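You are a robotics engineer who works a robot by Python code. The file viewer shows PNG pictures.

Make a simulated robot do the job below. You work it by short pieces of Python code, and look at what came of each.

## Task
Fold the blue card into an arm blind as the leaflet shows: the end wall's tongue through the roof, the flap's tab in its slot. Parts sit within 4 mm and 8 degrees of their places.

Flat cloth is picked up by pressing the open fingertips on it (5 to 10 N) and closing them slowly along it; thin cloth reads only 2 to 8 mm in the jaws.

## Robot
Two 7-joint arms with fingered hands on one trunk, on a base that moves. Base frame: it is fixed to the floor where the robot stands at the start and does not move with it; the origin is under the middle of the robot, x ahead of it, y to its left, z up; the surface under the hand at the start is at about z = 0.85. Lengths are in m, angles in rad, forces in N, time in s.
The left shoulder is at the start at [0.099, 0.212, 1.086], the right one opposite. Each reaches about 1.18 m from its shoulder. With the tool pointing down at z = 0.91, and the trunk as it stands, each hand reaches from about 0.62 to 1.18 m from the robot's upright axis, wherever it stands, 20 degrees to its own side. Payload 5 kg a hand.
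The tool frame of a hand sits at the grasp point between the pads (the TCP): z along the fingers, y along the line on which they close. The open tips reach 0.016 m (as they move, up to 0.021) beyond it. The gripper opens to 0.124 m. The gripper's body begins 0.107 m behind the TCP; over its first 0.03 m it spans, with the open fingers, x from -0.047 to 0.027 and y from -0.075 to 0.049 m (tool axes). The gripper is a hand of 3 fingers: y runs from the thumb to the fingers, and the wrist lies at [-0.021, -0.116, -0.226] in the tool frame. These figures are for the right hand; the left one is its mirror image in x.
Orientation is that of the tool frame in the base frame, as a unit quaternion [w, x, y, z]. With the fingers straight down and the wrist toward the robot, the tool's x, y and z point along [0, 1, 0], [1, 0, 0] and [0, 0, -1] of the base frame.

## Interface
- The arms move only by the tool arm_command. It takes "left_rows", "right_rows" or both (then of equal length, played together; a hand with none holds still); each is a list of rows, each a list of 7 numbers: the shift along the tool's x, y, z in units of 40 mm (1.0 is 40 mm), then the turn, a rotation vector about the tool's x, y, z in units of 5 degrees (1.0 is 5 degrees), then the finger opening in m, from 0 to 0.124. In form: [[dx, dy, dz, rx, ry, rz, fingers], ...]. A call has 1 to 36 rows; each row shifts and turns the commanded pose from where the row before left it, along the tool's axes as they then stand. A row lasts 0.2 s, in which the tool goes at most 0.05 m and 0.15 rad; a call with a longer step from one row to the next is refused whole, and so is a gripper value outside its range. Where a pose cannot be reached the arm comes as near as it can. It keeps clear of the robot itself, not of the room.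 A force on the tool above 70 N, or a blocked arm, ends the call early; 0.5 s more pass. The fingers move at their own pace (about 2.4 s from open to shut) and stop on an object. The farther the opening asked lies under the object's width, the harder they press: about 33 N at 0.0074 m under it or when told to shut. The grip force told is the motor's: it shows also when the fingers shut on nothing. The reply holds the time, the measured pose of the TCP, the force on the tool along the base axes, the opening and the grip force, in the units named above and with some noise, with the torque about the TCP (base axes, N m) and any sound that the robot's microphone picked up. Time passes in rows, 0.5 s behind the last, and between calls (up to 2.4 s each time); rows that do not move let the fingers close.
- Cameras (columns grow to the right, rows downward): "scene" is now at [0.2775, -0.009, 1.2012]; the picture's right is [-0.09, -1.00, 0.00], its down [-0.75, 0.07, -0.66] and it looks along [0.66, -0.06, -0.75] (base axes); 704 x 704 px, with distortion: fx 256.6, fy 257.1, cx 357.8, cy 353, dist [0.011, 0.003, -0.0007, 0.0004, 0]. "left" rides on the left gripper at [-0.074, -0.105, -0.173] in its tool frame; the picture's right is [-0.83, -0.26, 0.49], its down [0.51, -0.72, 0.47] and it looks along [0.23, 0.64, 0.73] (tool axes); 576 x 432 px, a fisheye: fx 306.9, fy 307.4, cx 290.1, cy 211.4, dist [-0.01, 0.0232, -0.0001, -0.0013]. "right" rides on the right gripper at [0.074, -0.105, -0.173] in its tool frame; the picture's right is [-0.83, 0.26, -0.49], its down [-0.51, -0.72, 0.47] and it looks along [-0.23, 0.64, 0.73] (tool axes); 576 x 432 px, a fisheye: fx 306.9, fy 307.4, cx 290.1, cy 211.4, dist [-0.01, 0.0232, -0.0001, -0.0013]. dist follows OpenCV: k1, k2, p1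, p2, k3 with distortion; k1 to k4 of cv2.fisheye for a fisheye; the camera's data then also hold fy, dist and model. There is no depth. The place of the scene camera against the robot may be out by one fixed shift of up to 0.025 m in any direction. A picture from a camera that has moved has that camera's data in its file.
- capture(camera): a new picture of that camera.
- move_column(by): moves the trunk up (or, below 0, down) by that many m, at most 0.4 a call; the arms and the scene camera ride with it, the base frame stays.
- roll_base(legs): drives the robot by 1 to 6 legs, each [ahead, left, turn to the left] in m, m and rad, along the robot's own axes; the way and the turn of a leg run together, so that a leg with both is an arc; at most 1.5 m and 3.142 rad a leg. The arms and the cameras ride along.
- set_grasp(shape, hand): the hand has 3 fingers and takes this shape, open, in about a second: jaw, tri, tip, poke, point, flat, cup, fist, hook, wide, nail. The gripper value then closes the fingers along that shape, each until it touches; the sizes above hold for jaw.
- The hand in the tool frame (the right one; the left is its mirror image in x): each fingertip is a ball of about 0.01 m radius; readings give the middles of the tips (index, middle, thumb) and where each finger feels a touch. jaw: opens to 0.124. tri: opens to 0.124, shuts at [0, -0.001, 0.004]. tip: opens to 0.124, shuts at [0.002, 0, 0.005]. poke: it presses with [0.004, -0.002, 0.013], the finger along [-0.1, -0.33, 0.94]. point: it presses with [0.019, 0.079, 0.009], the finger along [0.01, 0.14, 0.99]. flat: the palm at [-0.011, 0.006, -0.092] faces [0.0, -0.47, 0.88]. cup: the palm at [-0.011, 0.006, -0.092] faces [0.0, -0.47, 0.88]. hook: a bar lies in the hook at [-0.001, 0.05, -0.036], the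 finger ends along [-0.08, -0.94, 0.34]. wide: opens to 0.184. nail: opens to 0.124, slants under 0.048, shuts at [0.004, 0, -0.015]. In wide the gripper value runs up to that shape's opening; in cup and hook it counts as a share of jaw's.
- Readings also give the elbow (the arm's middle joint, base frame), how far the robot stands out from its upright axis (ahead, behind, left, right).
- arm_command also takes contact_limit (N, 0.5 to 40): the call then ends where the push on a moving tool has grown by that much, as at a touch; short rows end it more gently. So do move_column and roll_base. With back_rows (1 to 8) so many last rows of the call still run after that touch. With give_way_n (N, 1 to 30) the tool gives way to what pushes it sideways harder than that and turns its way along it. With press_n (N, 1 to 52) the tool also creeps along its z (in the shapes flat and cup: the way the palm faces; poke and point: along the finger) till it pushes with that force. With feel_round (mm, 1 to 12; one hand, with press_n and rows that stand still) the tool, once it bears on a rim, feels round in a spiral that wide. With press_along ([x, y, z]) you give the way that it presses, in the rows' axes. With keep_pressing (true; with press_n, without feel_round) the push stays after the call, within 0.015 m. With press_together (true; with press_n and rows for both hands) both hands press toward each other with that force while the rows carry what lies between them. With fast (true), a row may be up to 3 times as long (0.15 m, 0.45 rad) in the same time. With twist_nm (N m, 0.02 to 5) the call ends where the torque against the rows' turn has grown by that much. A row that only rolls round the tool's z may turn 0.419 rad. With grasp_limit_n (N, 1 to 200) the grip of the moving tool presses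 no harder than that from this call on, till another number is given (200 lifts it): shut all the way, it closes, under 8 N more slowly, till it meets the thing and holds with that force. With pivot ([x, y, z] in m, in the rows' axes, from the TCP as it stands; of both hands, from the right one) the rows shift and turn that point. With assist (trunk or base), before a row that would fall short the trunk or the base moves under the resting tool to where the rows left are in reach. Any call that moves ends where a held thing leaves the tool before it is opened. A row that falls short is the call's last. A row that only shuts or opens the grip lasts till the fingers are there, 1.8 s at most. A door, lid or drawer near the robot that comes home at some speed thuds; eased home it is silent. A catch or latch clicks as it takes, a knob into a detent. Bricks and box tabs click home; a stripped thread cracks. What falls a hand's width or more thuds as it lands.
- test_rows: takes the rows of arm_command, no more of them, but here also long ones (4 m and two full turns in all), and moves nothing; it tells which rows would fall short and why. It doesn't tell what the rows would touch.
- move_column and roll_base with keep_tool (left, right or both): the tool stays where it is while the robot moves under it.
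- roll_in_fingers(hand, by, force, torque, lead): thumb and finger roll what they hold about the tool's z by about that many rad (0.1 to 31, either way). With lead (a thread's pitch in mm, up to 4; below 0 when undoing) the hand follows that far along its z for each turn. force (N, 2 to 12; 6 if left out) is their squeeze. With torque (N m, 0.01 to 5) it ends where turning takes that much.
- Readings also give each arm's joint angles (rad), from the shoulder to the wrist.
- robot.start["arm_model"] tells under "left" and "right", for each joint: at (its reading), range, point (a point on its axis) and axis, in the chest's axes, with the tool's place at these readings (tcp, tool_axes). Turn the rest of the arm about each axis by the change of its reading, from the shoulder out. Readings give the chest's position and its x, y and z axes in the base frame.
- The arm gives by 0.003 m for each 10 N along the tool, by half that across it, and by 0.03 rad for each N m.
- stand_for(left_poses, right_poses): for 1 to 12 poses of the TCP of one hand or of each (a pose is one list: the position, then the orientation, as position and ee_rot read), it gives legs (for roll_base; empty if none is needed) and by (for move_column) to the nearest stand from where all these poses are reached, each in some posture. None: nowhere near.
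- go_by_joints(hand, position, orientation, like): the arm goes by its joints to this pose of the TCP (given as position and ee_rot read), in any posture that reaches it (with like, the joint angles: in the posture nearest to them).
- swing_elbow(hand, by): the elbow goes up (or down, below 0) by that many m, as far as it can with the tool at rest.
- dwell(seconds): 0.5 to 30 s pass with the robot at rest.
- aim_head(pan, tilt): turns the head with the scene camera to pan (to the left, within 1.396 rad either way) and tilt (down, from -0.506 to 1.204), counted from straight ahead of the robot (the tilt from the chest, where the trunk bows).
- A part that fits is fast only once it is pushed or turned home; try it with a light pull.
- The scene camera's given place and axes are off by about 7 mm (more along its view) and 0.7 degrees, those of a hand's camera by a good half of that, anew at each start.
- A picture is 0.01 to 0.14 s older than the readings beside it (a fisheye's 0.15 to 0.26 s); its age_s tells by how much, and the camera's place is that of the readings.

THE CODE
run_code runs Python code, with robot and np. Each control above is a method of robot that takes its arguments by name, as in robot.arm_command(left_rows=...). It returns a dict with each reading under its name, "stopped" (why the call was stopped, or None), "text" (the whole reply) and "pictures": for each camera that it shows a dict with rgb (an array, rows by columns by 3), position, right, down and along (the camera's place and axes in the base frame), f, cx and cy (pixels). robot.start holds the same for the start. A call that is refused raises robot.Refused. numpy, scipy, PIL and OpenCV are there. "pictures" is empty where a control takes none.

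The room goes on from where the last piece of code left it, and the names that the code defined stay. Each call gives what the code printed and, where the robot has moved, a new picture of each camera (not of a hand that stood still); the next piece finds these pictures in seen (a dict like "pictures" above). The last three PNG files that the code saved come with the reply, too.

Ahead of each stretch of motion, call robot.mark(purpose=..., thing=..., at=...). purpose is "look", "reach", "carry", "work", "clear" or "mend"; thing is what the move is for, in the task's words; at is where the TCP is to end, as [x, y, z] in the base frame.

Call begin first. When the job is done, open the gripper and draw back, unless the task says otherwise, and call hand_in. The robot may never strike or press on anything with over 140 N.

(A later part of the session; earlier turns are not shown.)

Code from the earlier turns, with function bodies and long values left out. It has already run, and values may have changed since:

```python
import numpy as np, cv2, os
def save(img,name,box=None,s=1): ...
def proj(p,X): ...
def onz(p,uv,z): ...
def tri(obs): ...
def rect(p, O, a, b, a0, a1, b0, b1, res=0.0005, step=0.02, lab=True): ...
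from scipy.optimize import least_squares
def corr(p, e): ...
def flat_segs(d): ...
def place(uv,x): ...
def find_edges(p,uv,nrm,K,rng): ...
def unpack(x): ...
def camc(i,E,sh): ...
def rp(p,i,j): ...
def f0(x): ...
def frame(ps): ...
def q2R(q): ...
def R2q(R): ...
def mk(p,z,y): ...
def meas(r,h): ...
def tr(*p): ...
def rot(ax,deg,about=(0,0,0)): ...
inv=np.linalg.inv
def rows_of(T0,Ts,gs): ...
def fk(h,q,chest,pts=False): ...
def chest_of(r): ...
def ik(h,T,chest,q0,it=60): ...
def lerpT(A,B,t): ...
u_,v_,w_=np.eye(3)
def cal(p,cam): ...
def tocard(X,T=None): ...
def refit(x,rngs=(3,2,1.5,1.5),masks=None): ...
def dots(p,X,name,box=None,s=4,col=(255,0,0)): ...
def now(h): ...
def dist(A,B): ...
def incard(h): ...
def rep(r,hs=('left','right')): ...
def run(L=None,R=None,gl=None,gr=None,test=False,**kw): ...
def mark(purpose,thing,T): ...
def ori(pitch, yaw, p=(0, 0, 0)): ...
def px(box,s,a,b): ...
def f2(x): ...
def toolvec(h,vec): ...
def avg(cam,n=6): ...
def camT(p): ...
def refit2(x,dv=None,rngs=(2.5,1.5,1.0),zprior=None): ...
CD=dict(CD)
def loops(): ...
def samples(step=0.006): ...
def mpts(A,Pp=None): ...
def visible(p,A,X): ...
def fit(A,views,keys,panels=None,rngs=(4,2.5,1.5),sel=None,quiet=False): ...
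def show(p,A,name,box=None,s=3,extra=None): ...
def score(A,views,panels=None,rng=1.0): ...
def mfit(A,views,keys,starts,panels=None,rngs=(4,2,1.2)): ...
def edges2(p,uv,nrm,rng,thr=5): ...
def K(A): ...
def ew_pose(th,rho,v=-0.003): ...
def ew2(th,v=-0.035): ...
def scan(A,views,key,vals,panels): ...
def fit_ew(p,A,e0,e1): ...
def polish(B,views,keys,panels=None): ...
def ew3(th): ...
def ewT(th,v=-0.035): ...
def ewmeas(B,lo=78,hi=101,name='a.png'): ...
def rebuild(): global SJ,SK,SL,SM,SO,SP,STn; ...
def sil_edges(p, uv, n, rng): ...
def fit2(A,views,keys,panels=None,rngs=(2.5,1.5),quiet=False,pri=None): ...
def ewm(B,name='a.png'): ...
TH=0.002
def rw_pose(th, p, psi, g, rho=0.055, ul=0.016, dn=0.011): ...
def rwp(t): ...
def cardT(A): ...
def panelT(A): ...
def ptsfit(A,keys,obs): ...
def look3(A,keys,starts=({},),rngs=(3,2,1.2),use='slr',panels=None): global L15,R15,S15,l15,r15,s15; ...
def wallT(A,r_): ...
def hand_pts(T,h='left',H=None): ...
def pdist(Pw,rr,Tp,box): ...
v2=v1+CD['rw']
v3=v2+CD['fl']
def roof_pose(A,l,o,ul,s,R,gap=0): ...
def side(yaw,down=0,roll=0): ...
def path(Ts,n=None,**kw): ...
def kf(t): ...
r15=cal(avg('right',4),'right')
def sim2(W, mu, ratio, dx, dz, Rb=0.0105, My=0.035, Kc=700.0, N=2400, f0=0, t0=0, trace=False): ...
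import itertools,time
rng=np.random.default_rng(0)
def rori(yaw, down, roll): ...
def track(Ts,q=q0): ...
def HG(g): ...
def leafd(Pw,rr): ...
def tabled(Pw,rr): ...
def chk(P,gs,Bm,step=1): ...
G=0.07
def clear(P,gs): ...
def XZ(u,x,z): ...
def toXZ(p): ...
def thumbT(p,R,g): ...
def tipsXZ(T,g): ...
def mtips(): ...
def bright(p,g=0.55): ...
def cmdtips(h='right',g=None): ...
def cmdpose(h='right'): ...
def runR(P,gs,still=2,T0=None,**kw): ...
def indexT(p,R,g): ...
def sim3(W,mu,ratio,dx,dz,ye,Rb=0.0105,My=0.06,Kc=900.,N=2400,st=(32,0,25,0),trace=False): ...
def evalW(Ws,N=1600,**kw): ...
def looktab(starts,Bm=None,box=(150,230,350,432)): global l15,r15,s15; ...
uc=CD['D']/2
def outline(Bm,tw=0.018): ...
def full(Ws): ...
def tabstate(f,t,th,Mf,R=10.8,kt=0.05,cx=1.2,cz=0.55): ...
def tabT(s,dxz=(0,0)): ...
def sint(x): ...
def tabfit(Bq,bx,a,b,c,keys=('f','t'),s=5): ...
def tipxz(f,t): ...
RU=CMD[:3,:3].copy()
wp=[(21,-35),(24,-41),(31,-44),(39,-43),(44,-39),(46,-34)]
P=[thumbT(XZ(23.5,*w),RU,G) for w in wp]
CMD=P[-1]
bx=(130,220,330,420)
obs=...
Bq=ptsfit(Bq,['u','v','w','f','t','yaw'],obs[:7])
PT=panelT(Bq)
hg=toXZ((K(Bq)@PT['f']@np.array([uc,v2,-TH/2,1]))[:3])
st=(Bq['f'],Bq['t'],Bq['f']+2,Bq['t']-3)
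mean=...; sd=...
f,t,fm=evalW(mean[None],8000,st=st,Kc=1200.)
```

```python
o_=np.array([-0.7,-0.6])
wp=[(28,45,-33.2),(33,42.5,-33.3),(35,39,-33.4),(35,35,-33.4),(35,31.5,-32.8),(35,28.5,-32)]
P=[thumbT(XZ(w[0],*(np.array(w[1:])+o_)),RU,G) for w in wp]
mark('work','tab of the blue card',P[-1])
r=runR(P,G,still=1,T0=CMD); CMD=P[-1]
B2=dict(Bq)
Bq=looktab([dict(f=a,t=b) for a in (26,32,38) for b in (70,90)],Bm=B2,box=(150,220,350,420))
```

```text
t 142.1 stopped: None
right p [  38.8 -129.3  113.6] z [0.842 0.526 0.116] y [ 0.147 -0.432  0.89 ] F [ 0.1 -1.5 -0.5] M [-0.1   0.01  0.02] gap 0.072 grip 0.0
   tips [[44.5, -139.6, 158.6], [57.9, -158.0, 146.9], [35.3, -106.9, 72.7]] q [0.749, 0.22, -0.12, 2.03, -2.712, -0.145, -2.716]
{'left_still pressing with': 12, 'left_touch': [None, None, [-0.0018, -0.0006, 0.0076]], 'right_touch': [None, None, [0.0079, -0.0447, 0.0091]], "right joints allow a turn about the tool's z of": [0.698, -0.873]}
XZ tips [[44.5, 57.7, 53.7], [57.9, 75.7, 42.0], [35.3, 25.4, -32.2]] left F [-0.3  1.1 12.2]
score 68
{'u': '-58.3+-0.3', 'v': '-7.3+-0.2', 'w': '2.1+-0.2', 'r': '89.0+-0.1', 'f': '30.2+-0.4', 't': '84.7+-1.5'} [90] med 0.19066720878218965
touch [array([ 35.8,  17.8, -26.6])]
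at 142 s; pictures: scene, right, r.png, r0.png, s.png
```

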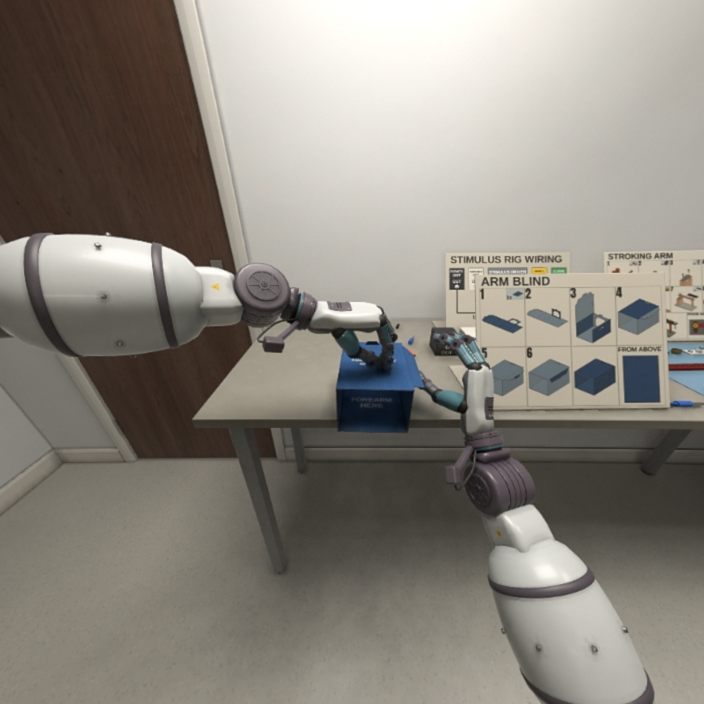

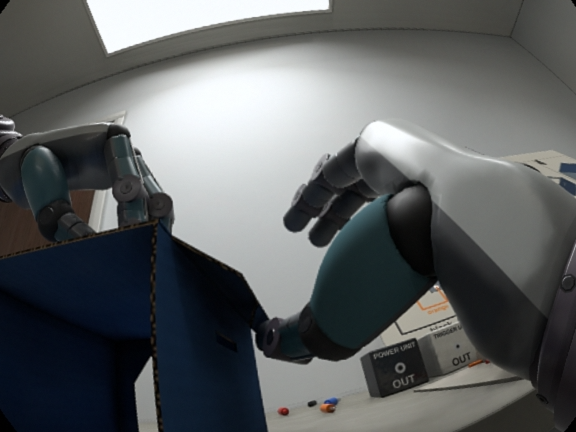

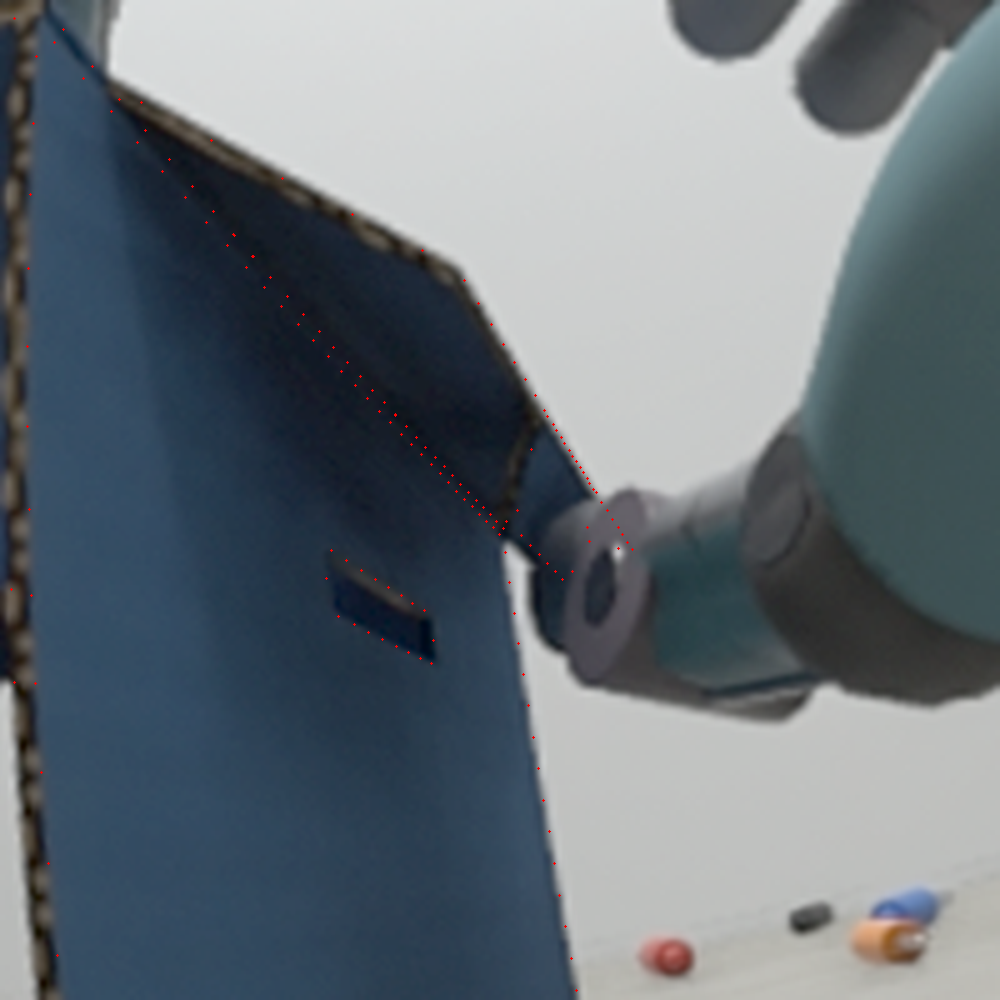

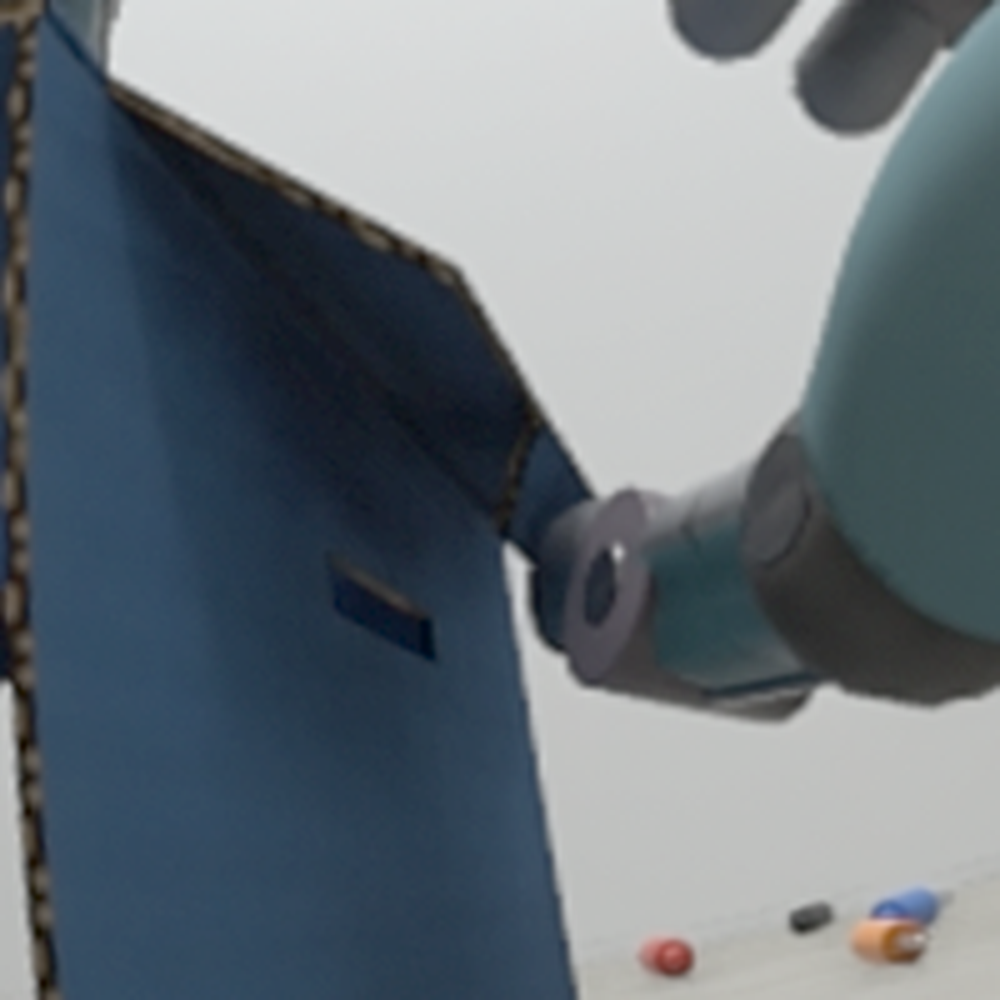

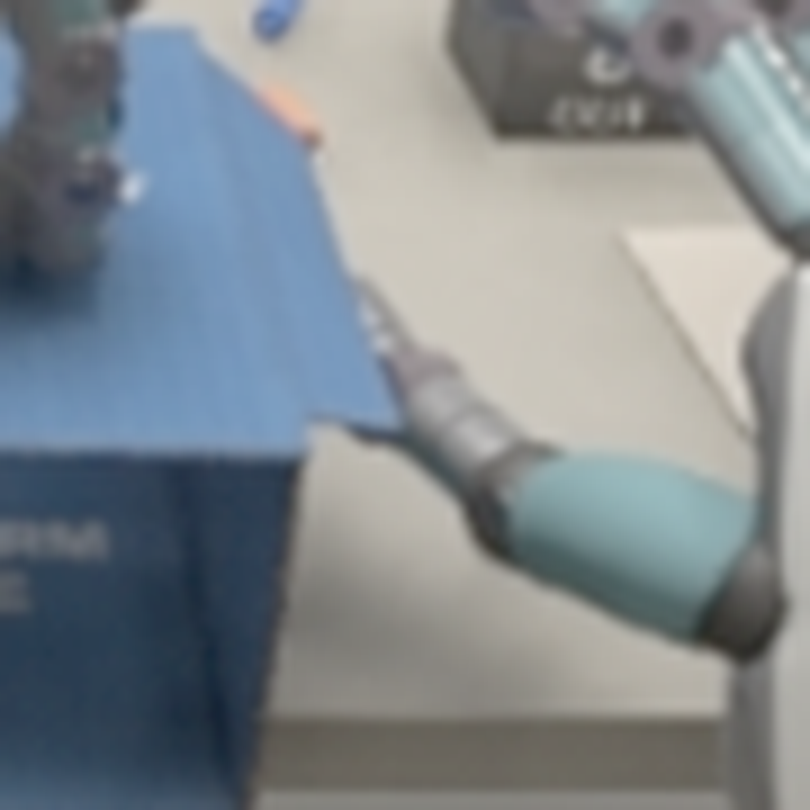

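```python
ds=[(-0.6,2),(-1.8,3.8),(-3.2,5.1),(-4.4,6.0)]
P=[tr(0,-d[0]/1000,d[1]/1000)@CMD for d in ds]
mark('work','tab of the blue card',P[-1])
r=runR(P,G,still=2,T0=CMD); CMD=P[-1]
Bq=looktab([dict(f=a,t=b) for a in (22,28,34) for b in (110,130)],Bm=B2,box=(150,220,350,420))
```

```text
t 143.6 stopped: None
right p [  39.5 -126.8  119.3] z [0.842 0.525 0.123] y [ 0.141 -0.436  0.889] F [-0.3 -2.4 -2.1] M [-0.11  0.01 -0.02] gap 0.0703 grip 0.1
   tips [[44.9, -137.3, 164.3], [58.5, -155.6, 152.6], [37.0, -105.1, 77.7]] q [0.756, 0.206, -0.119, 2.037, -2.714, -0.133, -2.721]
{'left_mean force': [0.0, 1.71, 11.72], 'left_still pressing with': 12, 'left_touch': [None, None, [-0.001, -0.0012, 0.0088]], 'right_mean force': [-0.26, -1.75, -2.18], 'right_touch': [None, None, [0.0055, -0.0412, 0.0059]], "right joints allow a turn about the tool's z of": [0.698, -0.873]}
XZ tips [[44.9, 55.4, 59.4], [58.5, 73.3, 47.7], [37.0, 23.4, -27.2]] left F [ 0.2  2.6 11.6]
score 70
{'u': '-58.5+-0.3', 'v': '-7.0+-0.2', 'w': '3.2+-0.2', 'r': '88.2+-0.1', 'f': '22.1+-0.5', 't': '122.7+-20.0'} [97] med 0.2316005242971853
touch [array([ 35.8,  20.1, -19.1])]
at 144 s; pictures: scene, right, r.png, r0.png, s.png
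```

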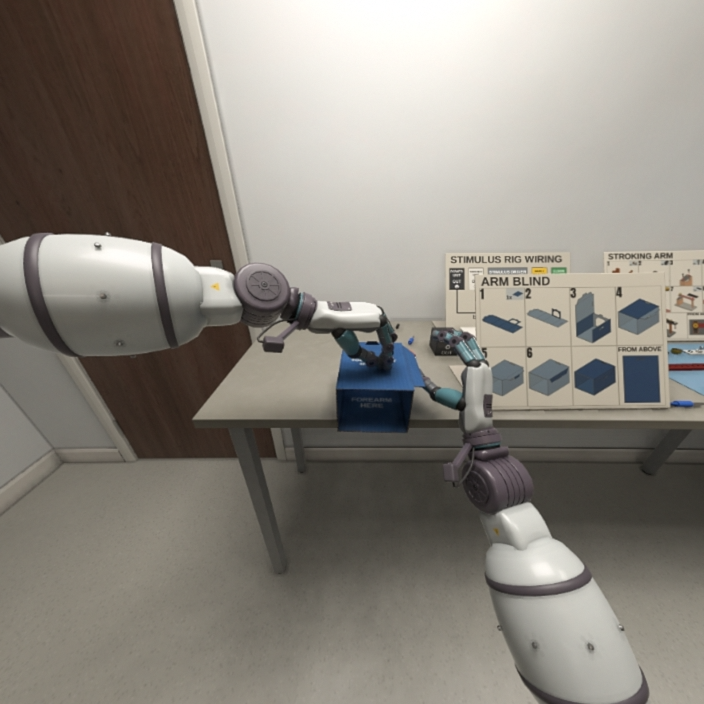

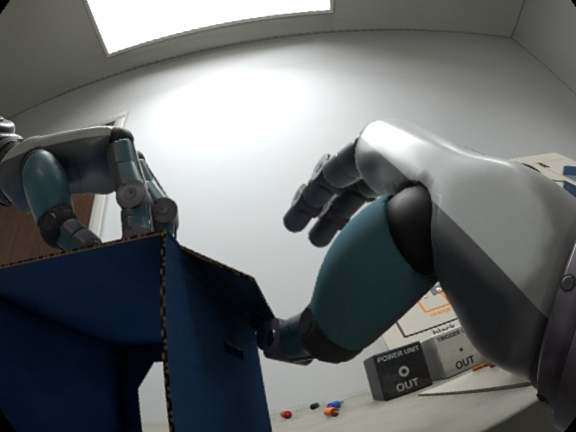

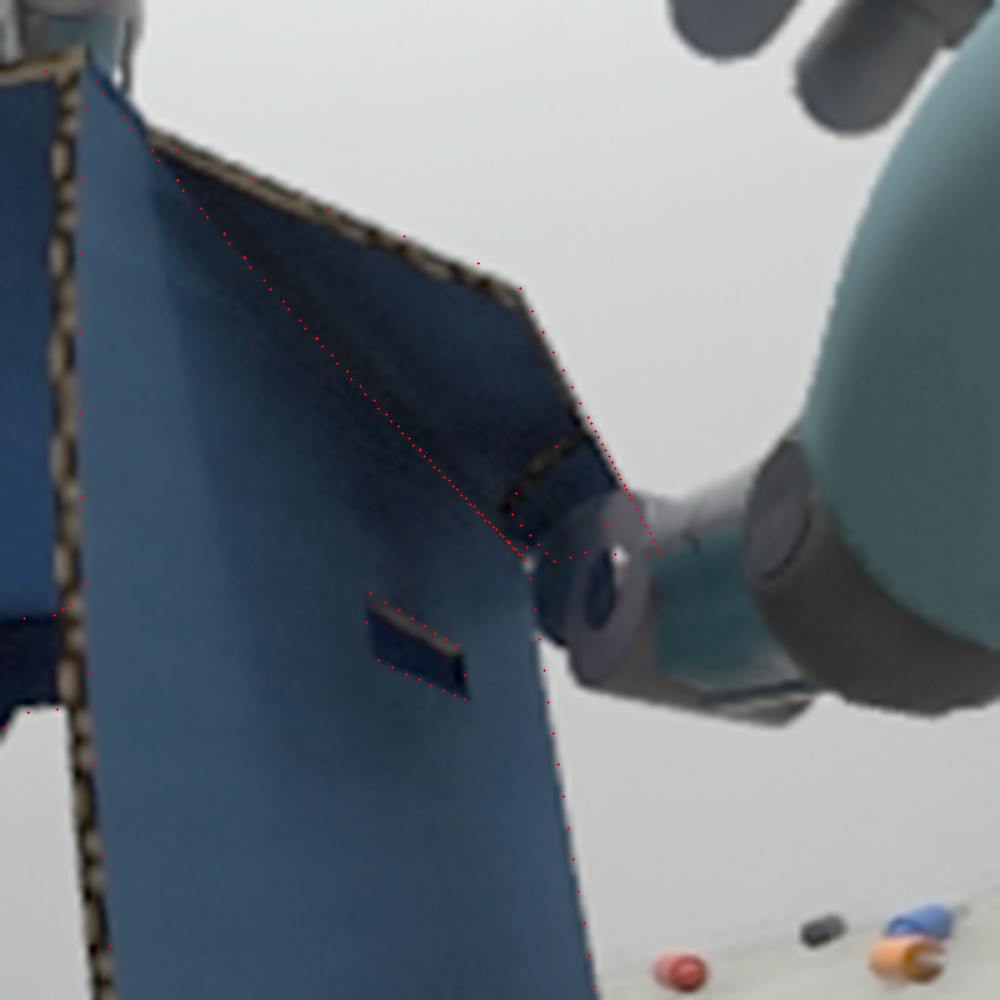

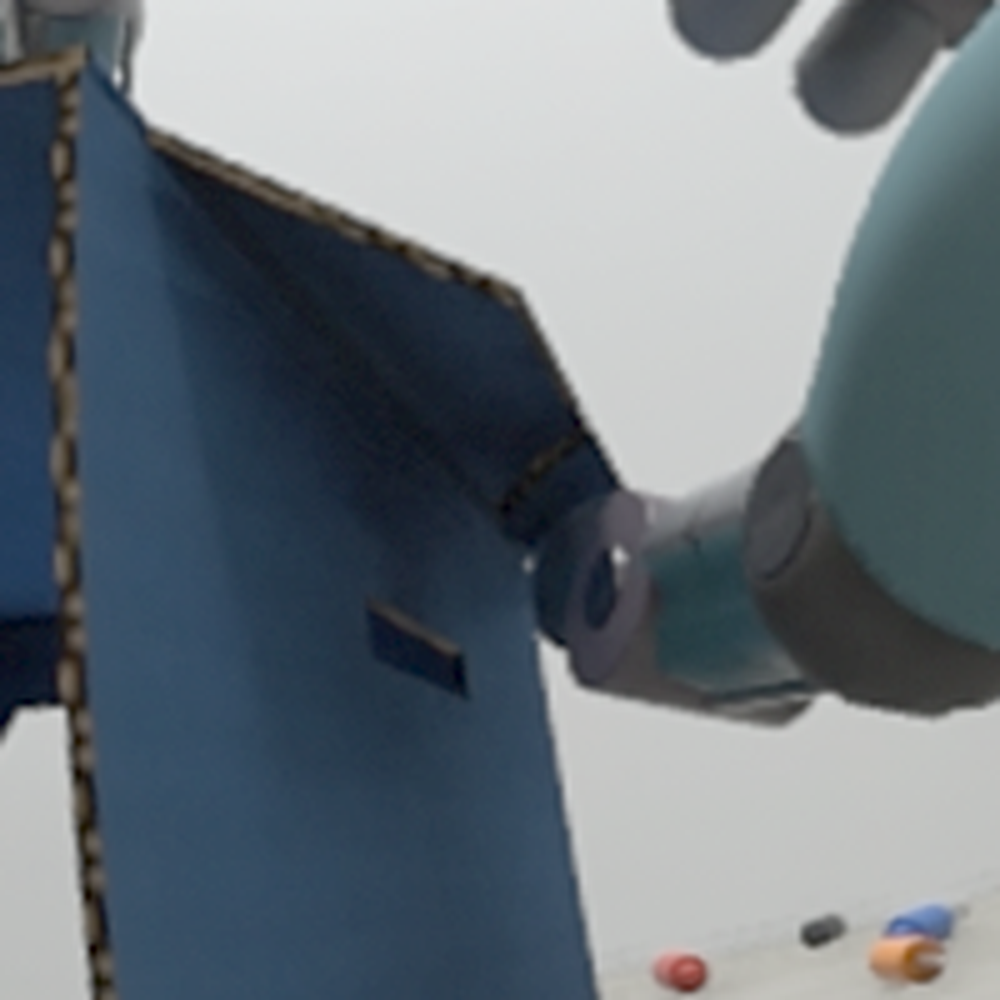

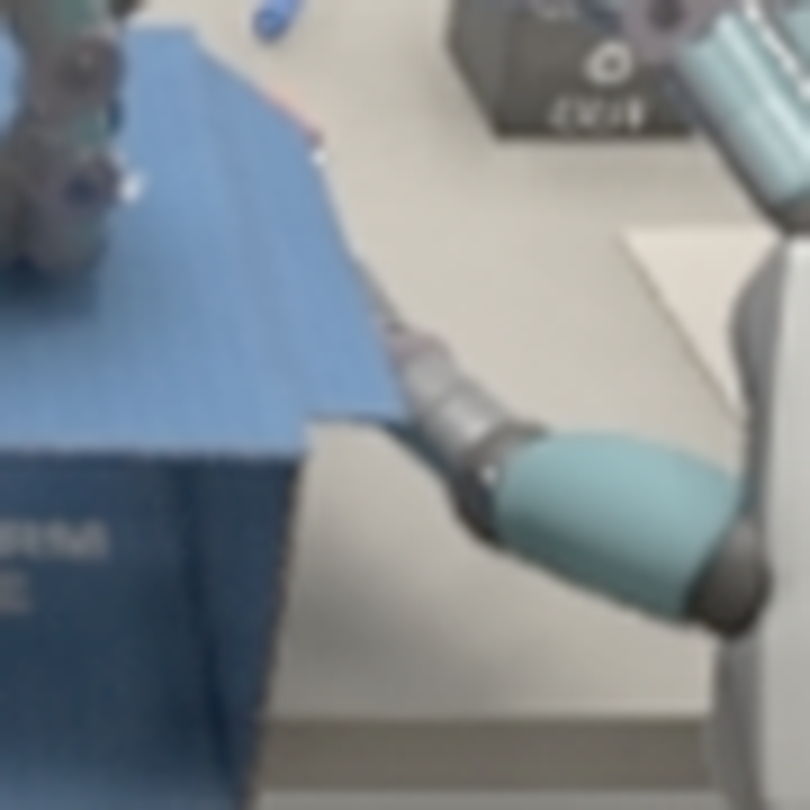

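```python
bx=(150,220,350,420)
def tabfit2(Bq,bx,pts,s=5,keys=('u','v','w','f','t')):
    D_={'fc':('f',(CD['fi1'],v3)),'fh':('f',(CD['fi0'],v2)),'tn':('t',(uc-0.0175,v3+CD['tb'])),'tf':('t',(uc+0.0175,v3+CD['tb'])),'tr':('t',(uc-CD['tbw'],v3)),'oc':('o',(0,v2)),'sn':('r',(uc-CD['sl'],-CD['a']-CD['sv0'])),'sf':('r',(uc+CD['sl'],-CD['a']-CD['sv0']))}
    Bq=ptsfit(Bq,list(keys),[(r15,*D_[k],px(bx,s,*p)) for k,p in pts.items()])
    PT=panelT(Bq); print('hinge',toXZ((K(Bq)@PT['f']@np.array([uc,v2,-TH/2,1]))[:3]).round(1),'tip',toXZ((K(Bq)@PT['t']@np.array([uc,v3+CD['tb'],-TH/2,1]))[:3]).round(1))
    dots({**r15,'rgb':bright(r15,0.4)},outline(Bq,0.0175),'r.png',bx,5); return Bq
Bq=tabfit2(Bq,bx,dict(fc=(516,295),fh=(147,133),tn=(501,512),tr=(584,432),oc=(80,57),sn=(372,655),sf=(467,697)))
```

```text
{'u': -58.7, 'v': -7.4, 'w': 3.3, 'f': 25.9, 't': 125.0} 1.0
hinge [35.7 -1.2  1.2] tip [ 35.3  13.4 -18.7]
at 144 s; pictures: r.png
```

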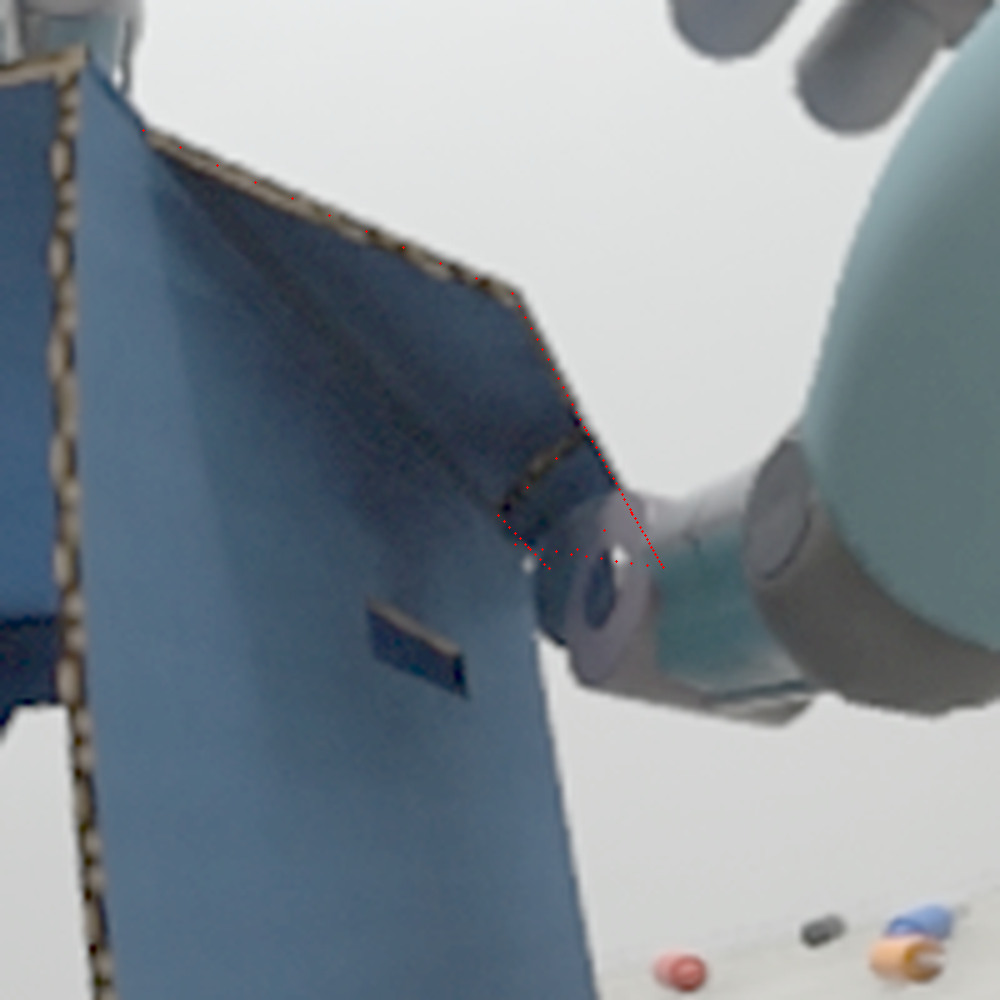

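```python
ds=[(-1.0,0.3),(-1.6,0.5),(-1.6,0.5),(-1.6,0.5)]
P=[tr(0,-d[0]/1000,d[1]/1000)@CMD for d in ds]
mark('work','tab of the blue card',P[-1])
r=runR(P,G,still=0,T0=CMD); CMD=P[-1]
r15=cal(avg('right',3),'right'); rpk=r15; save(bright(r15),'r1.png',box=bx,s=5)
wp=[(23.5,-27.5),(27,-30),(31,-31),(35,-30.5),(39,-28)]
P=[thumbT(XZ(35,*w),RU,G) for w in wp]
mark('clear','tab of the blue card',P[-1])
r=runR(P,G,still=2,T0=CMD); CMD=P[-1]
r15=cal(avg('right',4),'right'); save(bright(r15),'r0.png',box=bx,s=5)
```

```text
t 144.8 stopped: None
right p [  37.9 -125.4  119.4] z [0.842 0.525 0.122] y [ 0.144 -0.436  0.888] F [-1.1 -2.4 -3. ] M [-0.11 -0.01  0.01] gap 0.0719 grip 0.0
   tips [[43.4, -135.9, 164.4], [56.9, -154.2, 152.7], [33.9, -102.9, 79.4]] q [0.756, 0.204, -0.12, 2.037, -2.716, -0.131, -2.723]
{'left_mean force': [0.26, 2.12, 11.68], 'left_still pressing with': 12, 'left_touch': [None, None, [-0.0009, -0.0009, 0.0085]], 'right_mean force': [-0.47, -2.49, -2.45], 'right_touch': [None, None, [0.0061, -0.0398, 0.0077]], "right joints allow a turn about the tool's z of": [0.698, -0.873]}
XZ tips [[43.4, 54.1, 59.5], [56.9, 72.0, 47.7], [33.9, 21.3, -25.5]] left F [-0.7  1.3 10.9]
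t 146.4 stopped: None
right p [  37.9 -139.9  117.8] z [0.841 0.527 0.124] y [ 0.144 -0.439  0.887] F [ 0.  -0.1 -1. ] M [-0.04  0.02 -0.01] gap 0.0699 grip 0.2
   tips [[43.4, -150.6, 162.8], [56.9, -168.8, 151.0], [33.9, -117.3, 77.9]] q [0.749, 0.232, -0.106, 2.033, -2.7, -0.143, -2.704]
{'left_mean force': [0.41, 0.48, 11.78], 'left_still pressing with': 12, 'left_touch': [None, None, [-0.0019, -0.0007, 0.0081]], 'right_mean force': [-0.15, 0.02, 0.19], "right joints allow a turn about the tool's z of": [0.873, -0.873]}
XZ tips [[43.4, 68.7, 57.9], [56.9, 86.6, 46.1], [33.9, 35.7, -27.1]] left F [-0.3  0.3 10.8]
at 146 s; pictures: scene, right, r1.png, r0.png
```

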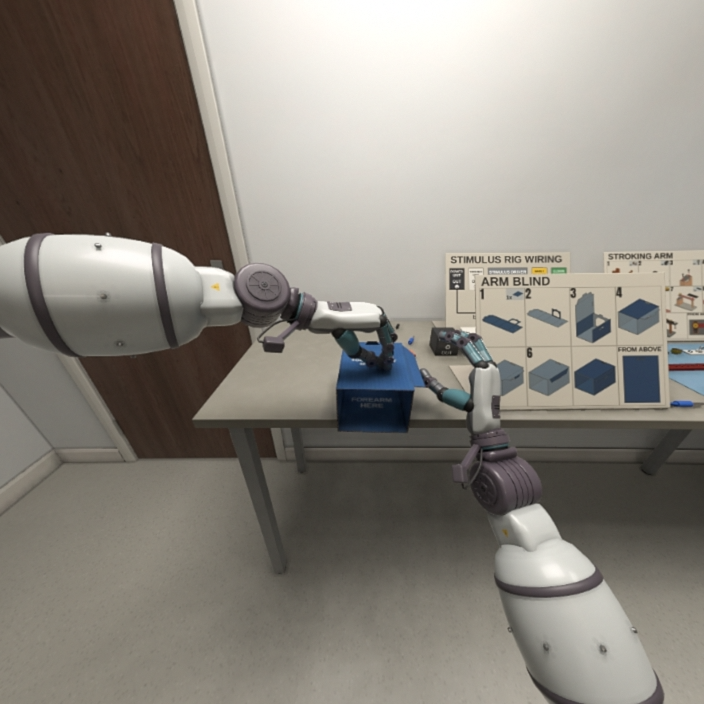

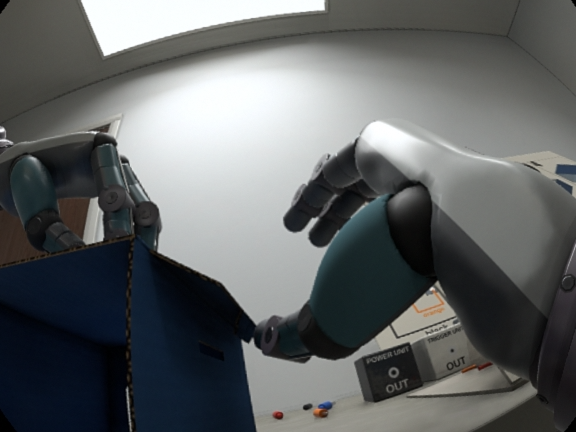

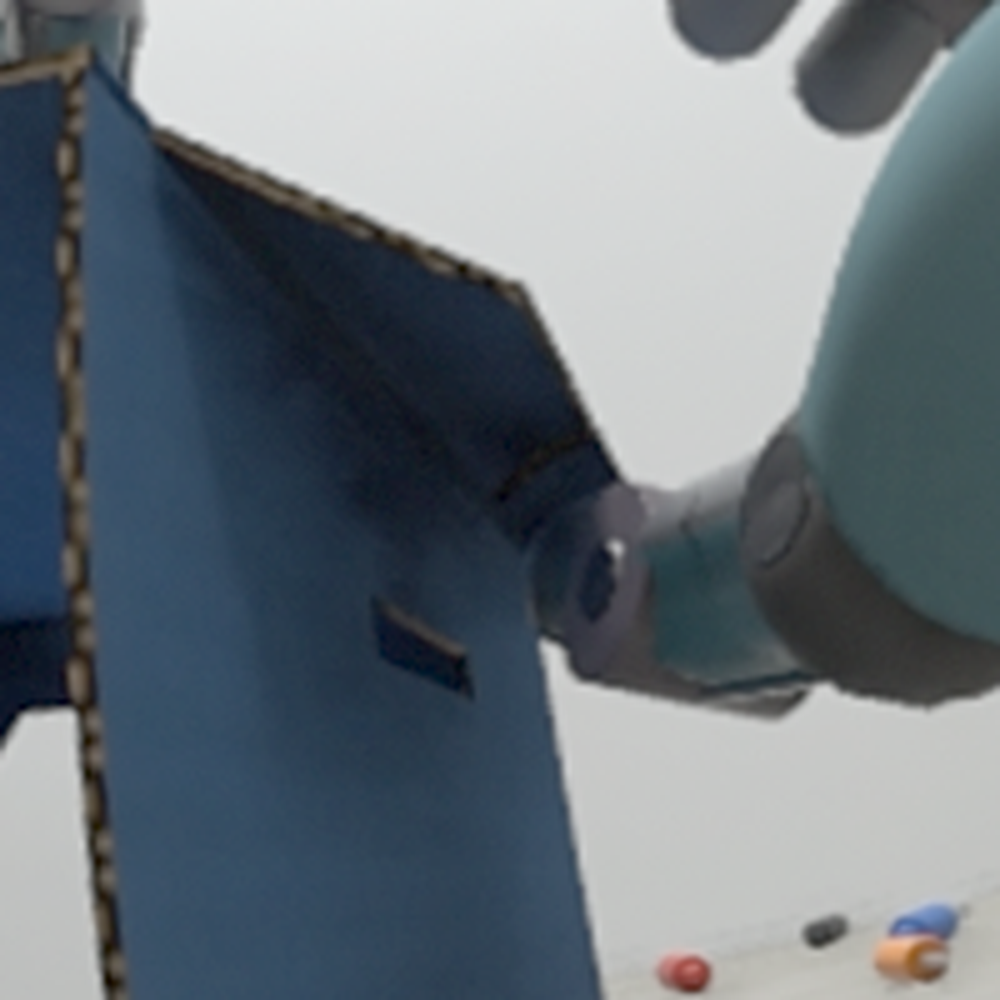

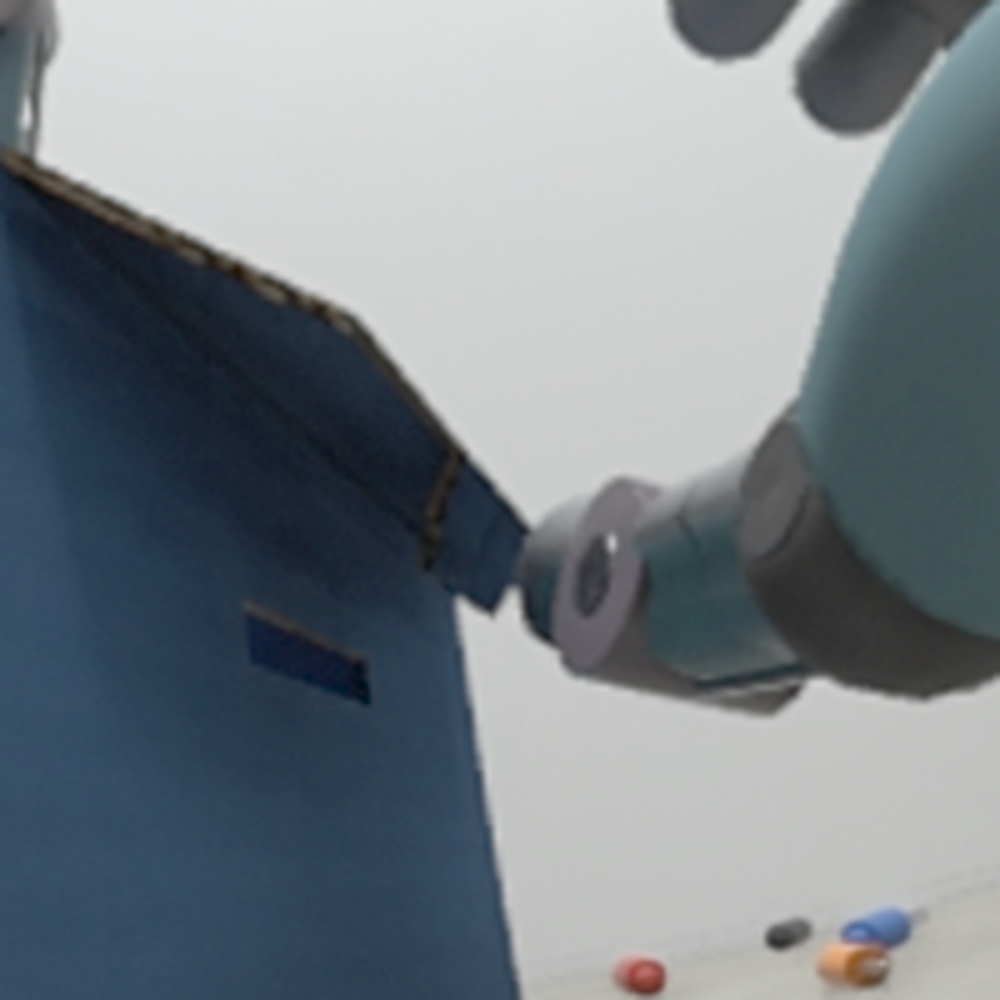

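```python
Bq=tabfit2({**Bq,'t':95},bx,dict(fc=(351,323),fh=(3,160),tn=(428,568),tr=(459,453),tf=(494,611),sn=(250,659),sf=(370,704)))
def entry(Bq,t):
    out=[]
    for f in (55,60,63,66,70,80,88):
        PT=panelT({**Bq,'f':f,'t':t}); p=inv(PT['r'])@PT['t']@np.array([uc,v3+CD['tb'],-TH/2,1]); out.append((f,round(-(p[2]+TH)*1000,1),round((-p[1]-CD['a'])*1000,1)))
    return out
print('slot',CD['sv0'],CD['sv1']); print(entry(Bq,Bq['t']))
# slot height against the flap hinge, straight from the picture
Pw=K(Bq)@panelT(Bq)['r']
for nm,q in (('top near',(245,605)),('top far',(366,655)),('bottom near',(250,659)),('bottom far',(370,704))):
    s_=least_squares(lambda y: proj(r15,(cardT(Bq)@panelT(Bq)['r']@np.array([y[0],-CD['a']-y[1],-TH,1]))[:3])-px(bx,5,*q),[0.1,0.07]); print(nm,(s_.x*1000).round(1))
```

```text
{'u': -53.5, 'v': -7.8, 'w': 3.8, 'f': 27.0, 't': 89.6} 0.7
hinge [41.  -1.   1.7] tip [ 40.4  19.3 -24.5]
slot 0.0685266062268406 0.07639974728398859
[(55, np.float64(5.1), np.float64(71.4)), (60, np.float64(2.2), np.float64(71.0)), (63, np.float64(0.5), np.float64(70.8)), (66, np.float64(-1.2), np.float64(70.7)), (70, np.float64(-3.5), np.float64(70.8)), (80, np.float64(-9.2), np.float64(71.7)), (88, np.float64(-13.7), np.float64(73.0))]
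top near [68.1 74.2]
top far [117.9  75.3]
bottom near [68.2 67.9]
bottom far [117.  68.]
at 146 s; pictures: r.png
```

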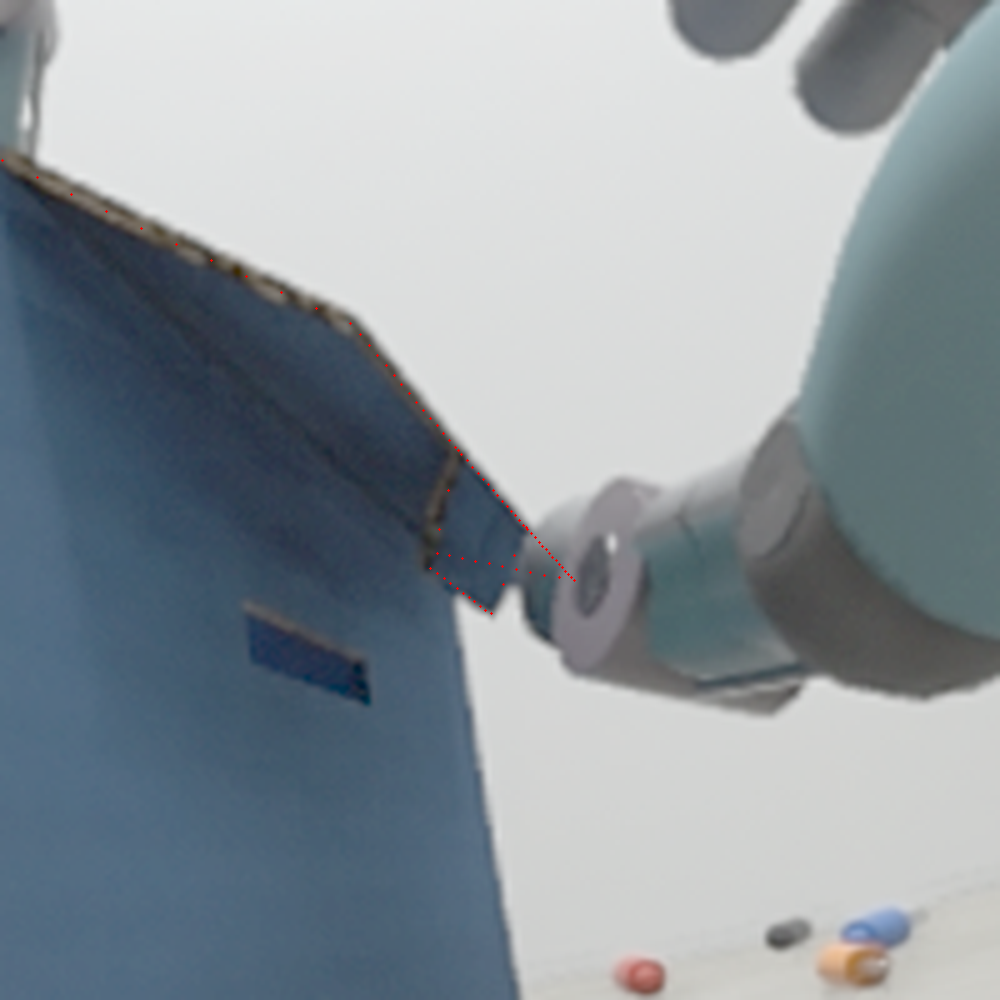

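```python
RF=rot(u_,-12)[:3,:3]@RU
Ks=[CMD,thumbT(XZ(33,44,-12),rot(u_,-5)[:3,:3]@RU,G),thumbT(XZ(33,37,5),rot(u_,-10)[:3,:3]@RU,G),thumbT(XZ(33,25,5),RF,G)]
P=path(Ks,7,ease=False)
mark('reach','flap of the blue card',P[-1])
P+= [thumbT(XZ(33,*w),RF,G) for w in [(23,-0.5),(22,-5.5),(21,-9),(20.2,-11)]]
mark('work','flap of the blue card',P[-1])
r=runR(P,G,still=2,T0=CMD); CMD=P[-1]
Bq=looktab([dict(f=a) for a in (48,54,60)],Bm={**B2,'t':90},box=(170,220,350,420))
```

```text
t 149.3 stopped: None
right p [  36.6 -114.5  139.4] z [0.844 0.537 0.015] y [ 0.138 -0.244  0.96 ] F [ 0.6 -1.3  3.5] M [-0.03  0.01  0.02] gap 0.0689 grip 0.2
   tips [[41.8, -115.5, 185.6], [55.3, -135.9, 178.0], [33.7, -101.5, 97.5]] q [0.803, 0.321, -0.159, 2.086, -2.756, -0.03, -2.756]
{'left_mean force': [0.21, 0.9, 11.2], 'left_still pressing with': 12, 'left_touch': [None, None, [-0.0015, -0.0009, 0.0082]], 'right_mean force': [-0.4, -1.57, 2.48], 'right_touch': [None, None, [0.0052, -0.0507, 0.013]], "right joints allow a turn about the tool's z of": [0.873, -0.873]}
XZ tips [[41.8, 33.7, 80.7], [55.3, 53.7, 73.1], [33.7, 19.9, -7.5]] left F [ 1.   1.2 11.4]
score 149
{'u': '-58.2+-0.2', 'v': '-8.6+-0.1', 'w': '3.0+-0.1', 'r': '89.7+-0.1', 'f': '52.0+-0.2', 't': '90.8+-1.3'} [186] med 0.20254198122461364
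touch [array([ 37.9,   9.3, -12.6])]
at 149 s; pictures: scene, right, r.png, r0.png, s.png
```

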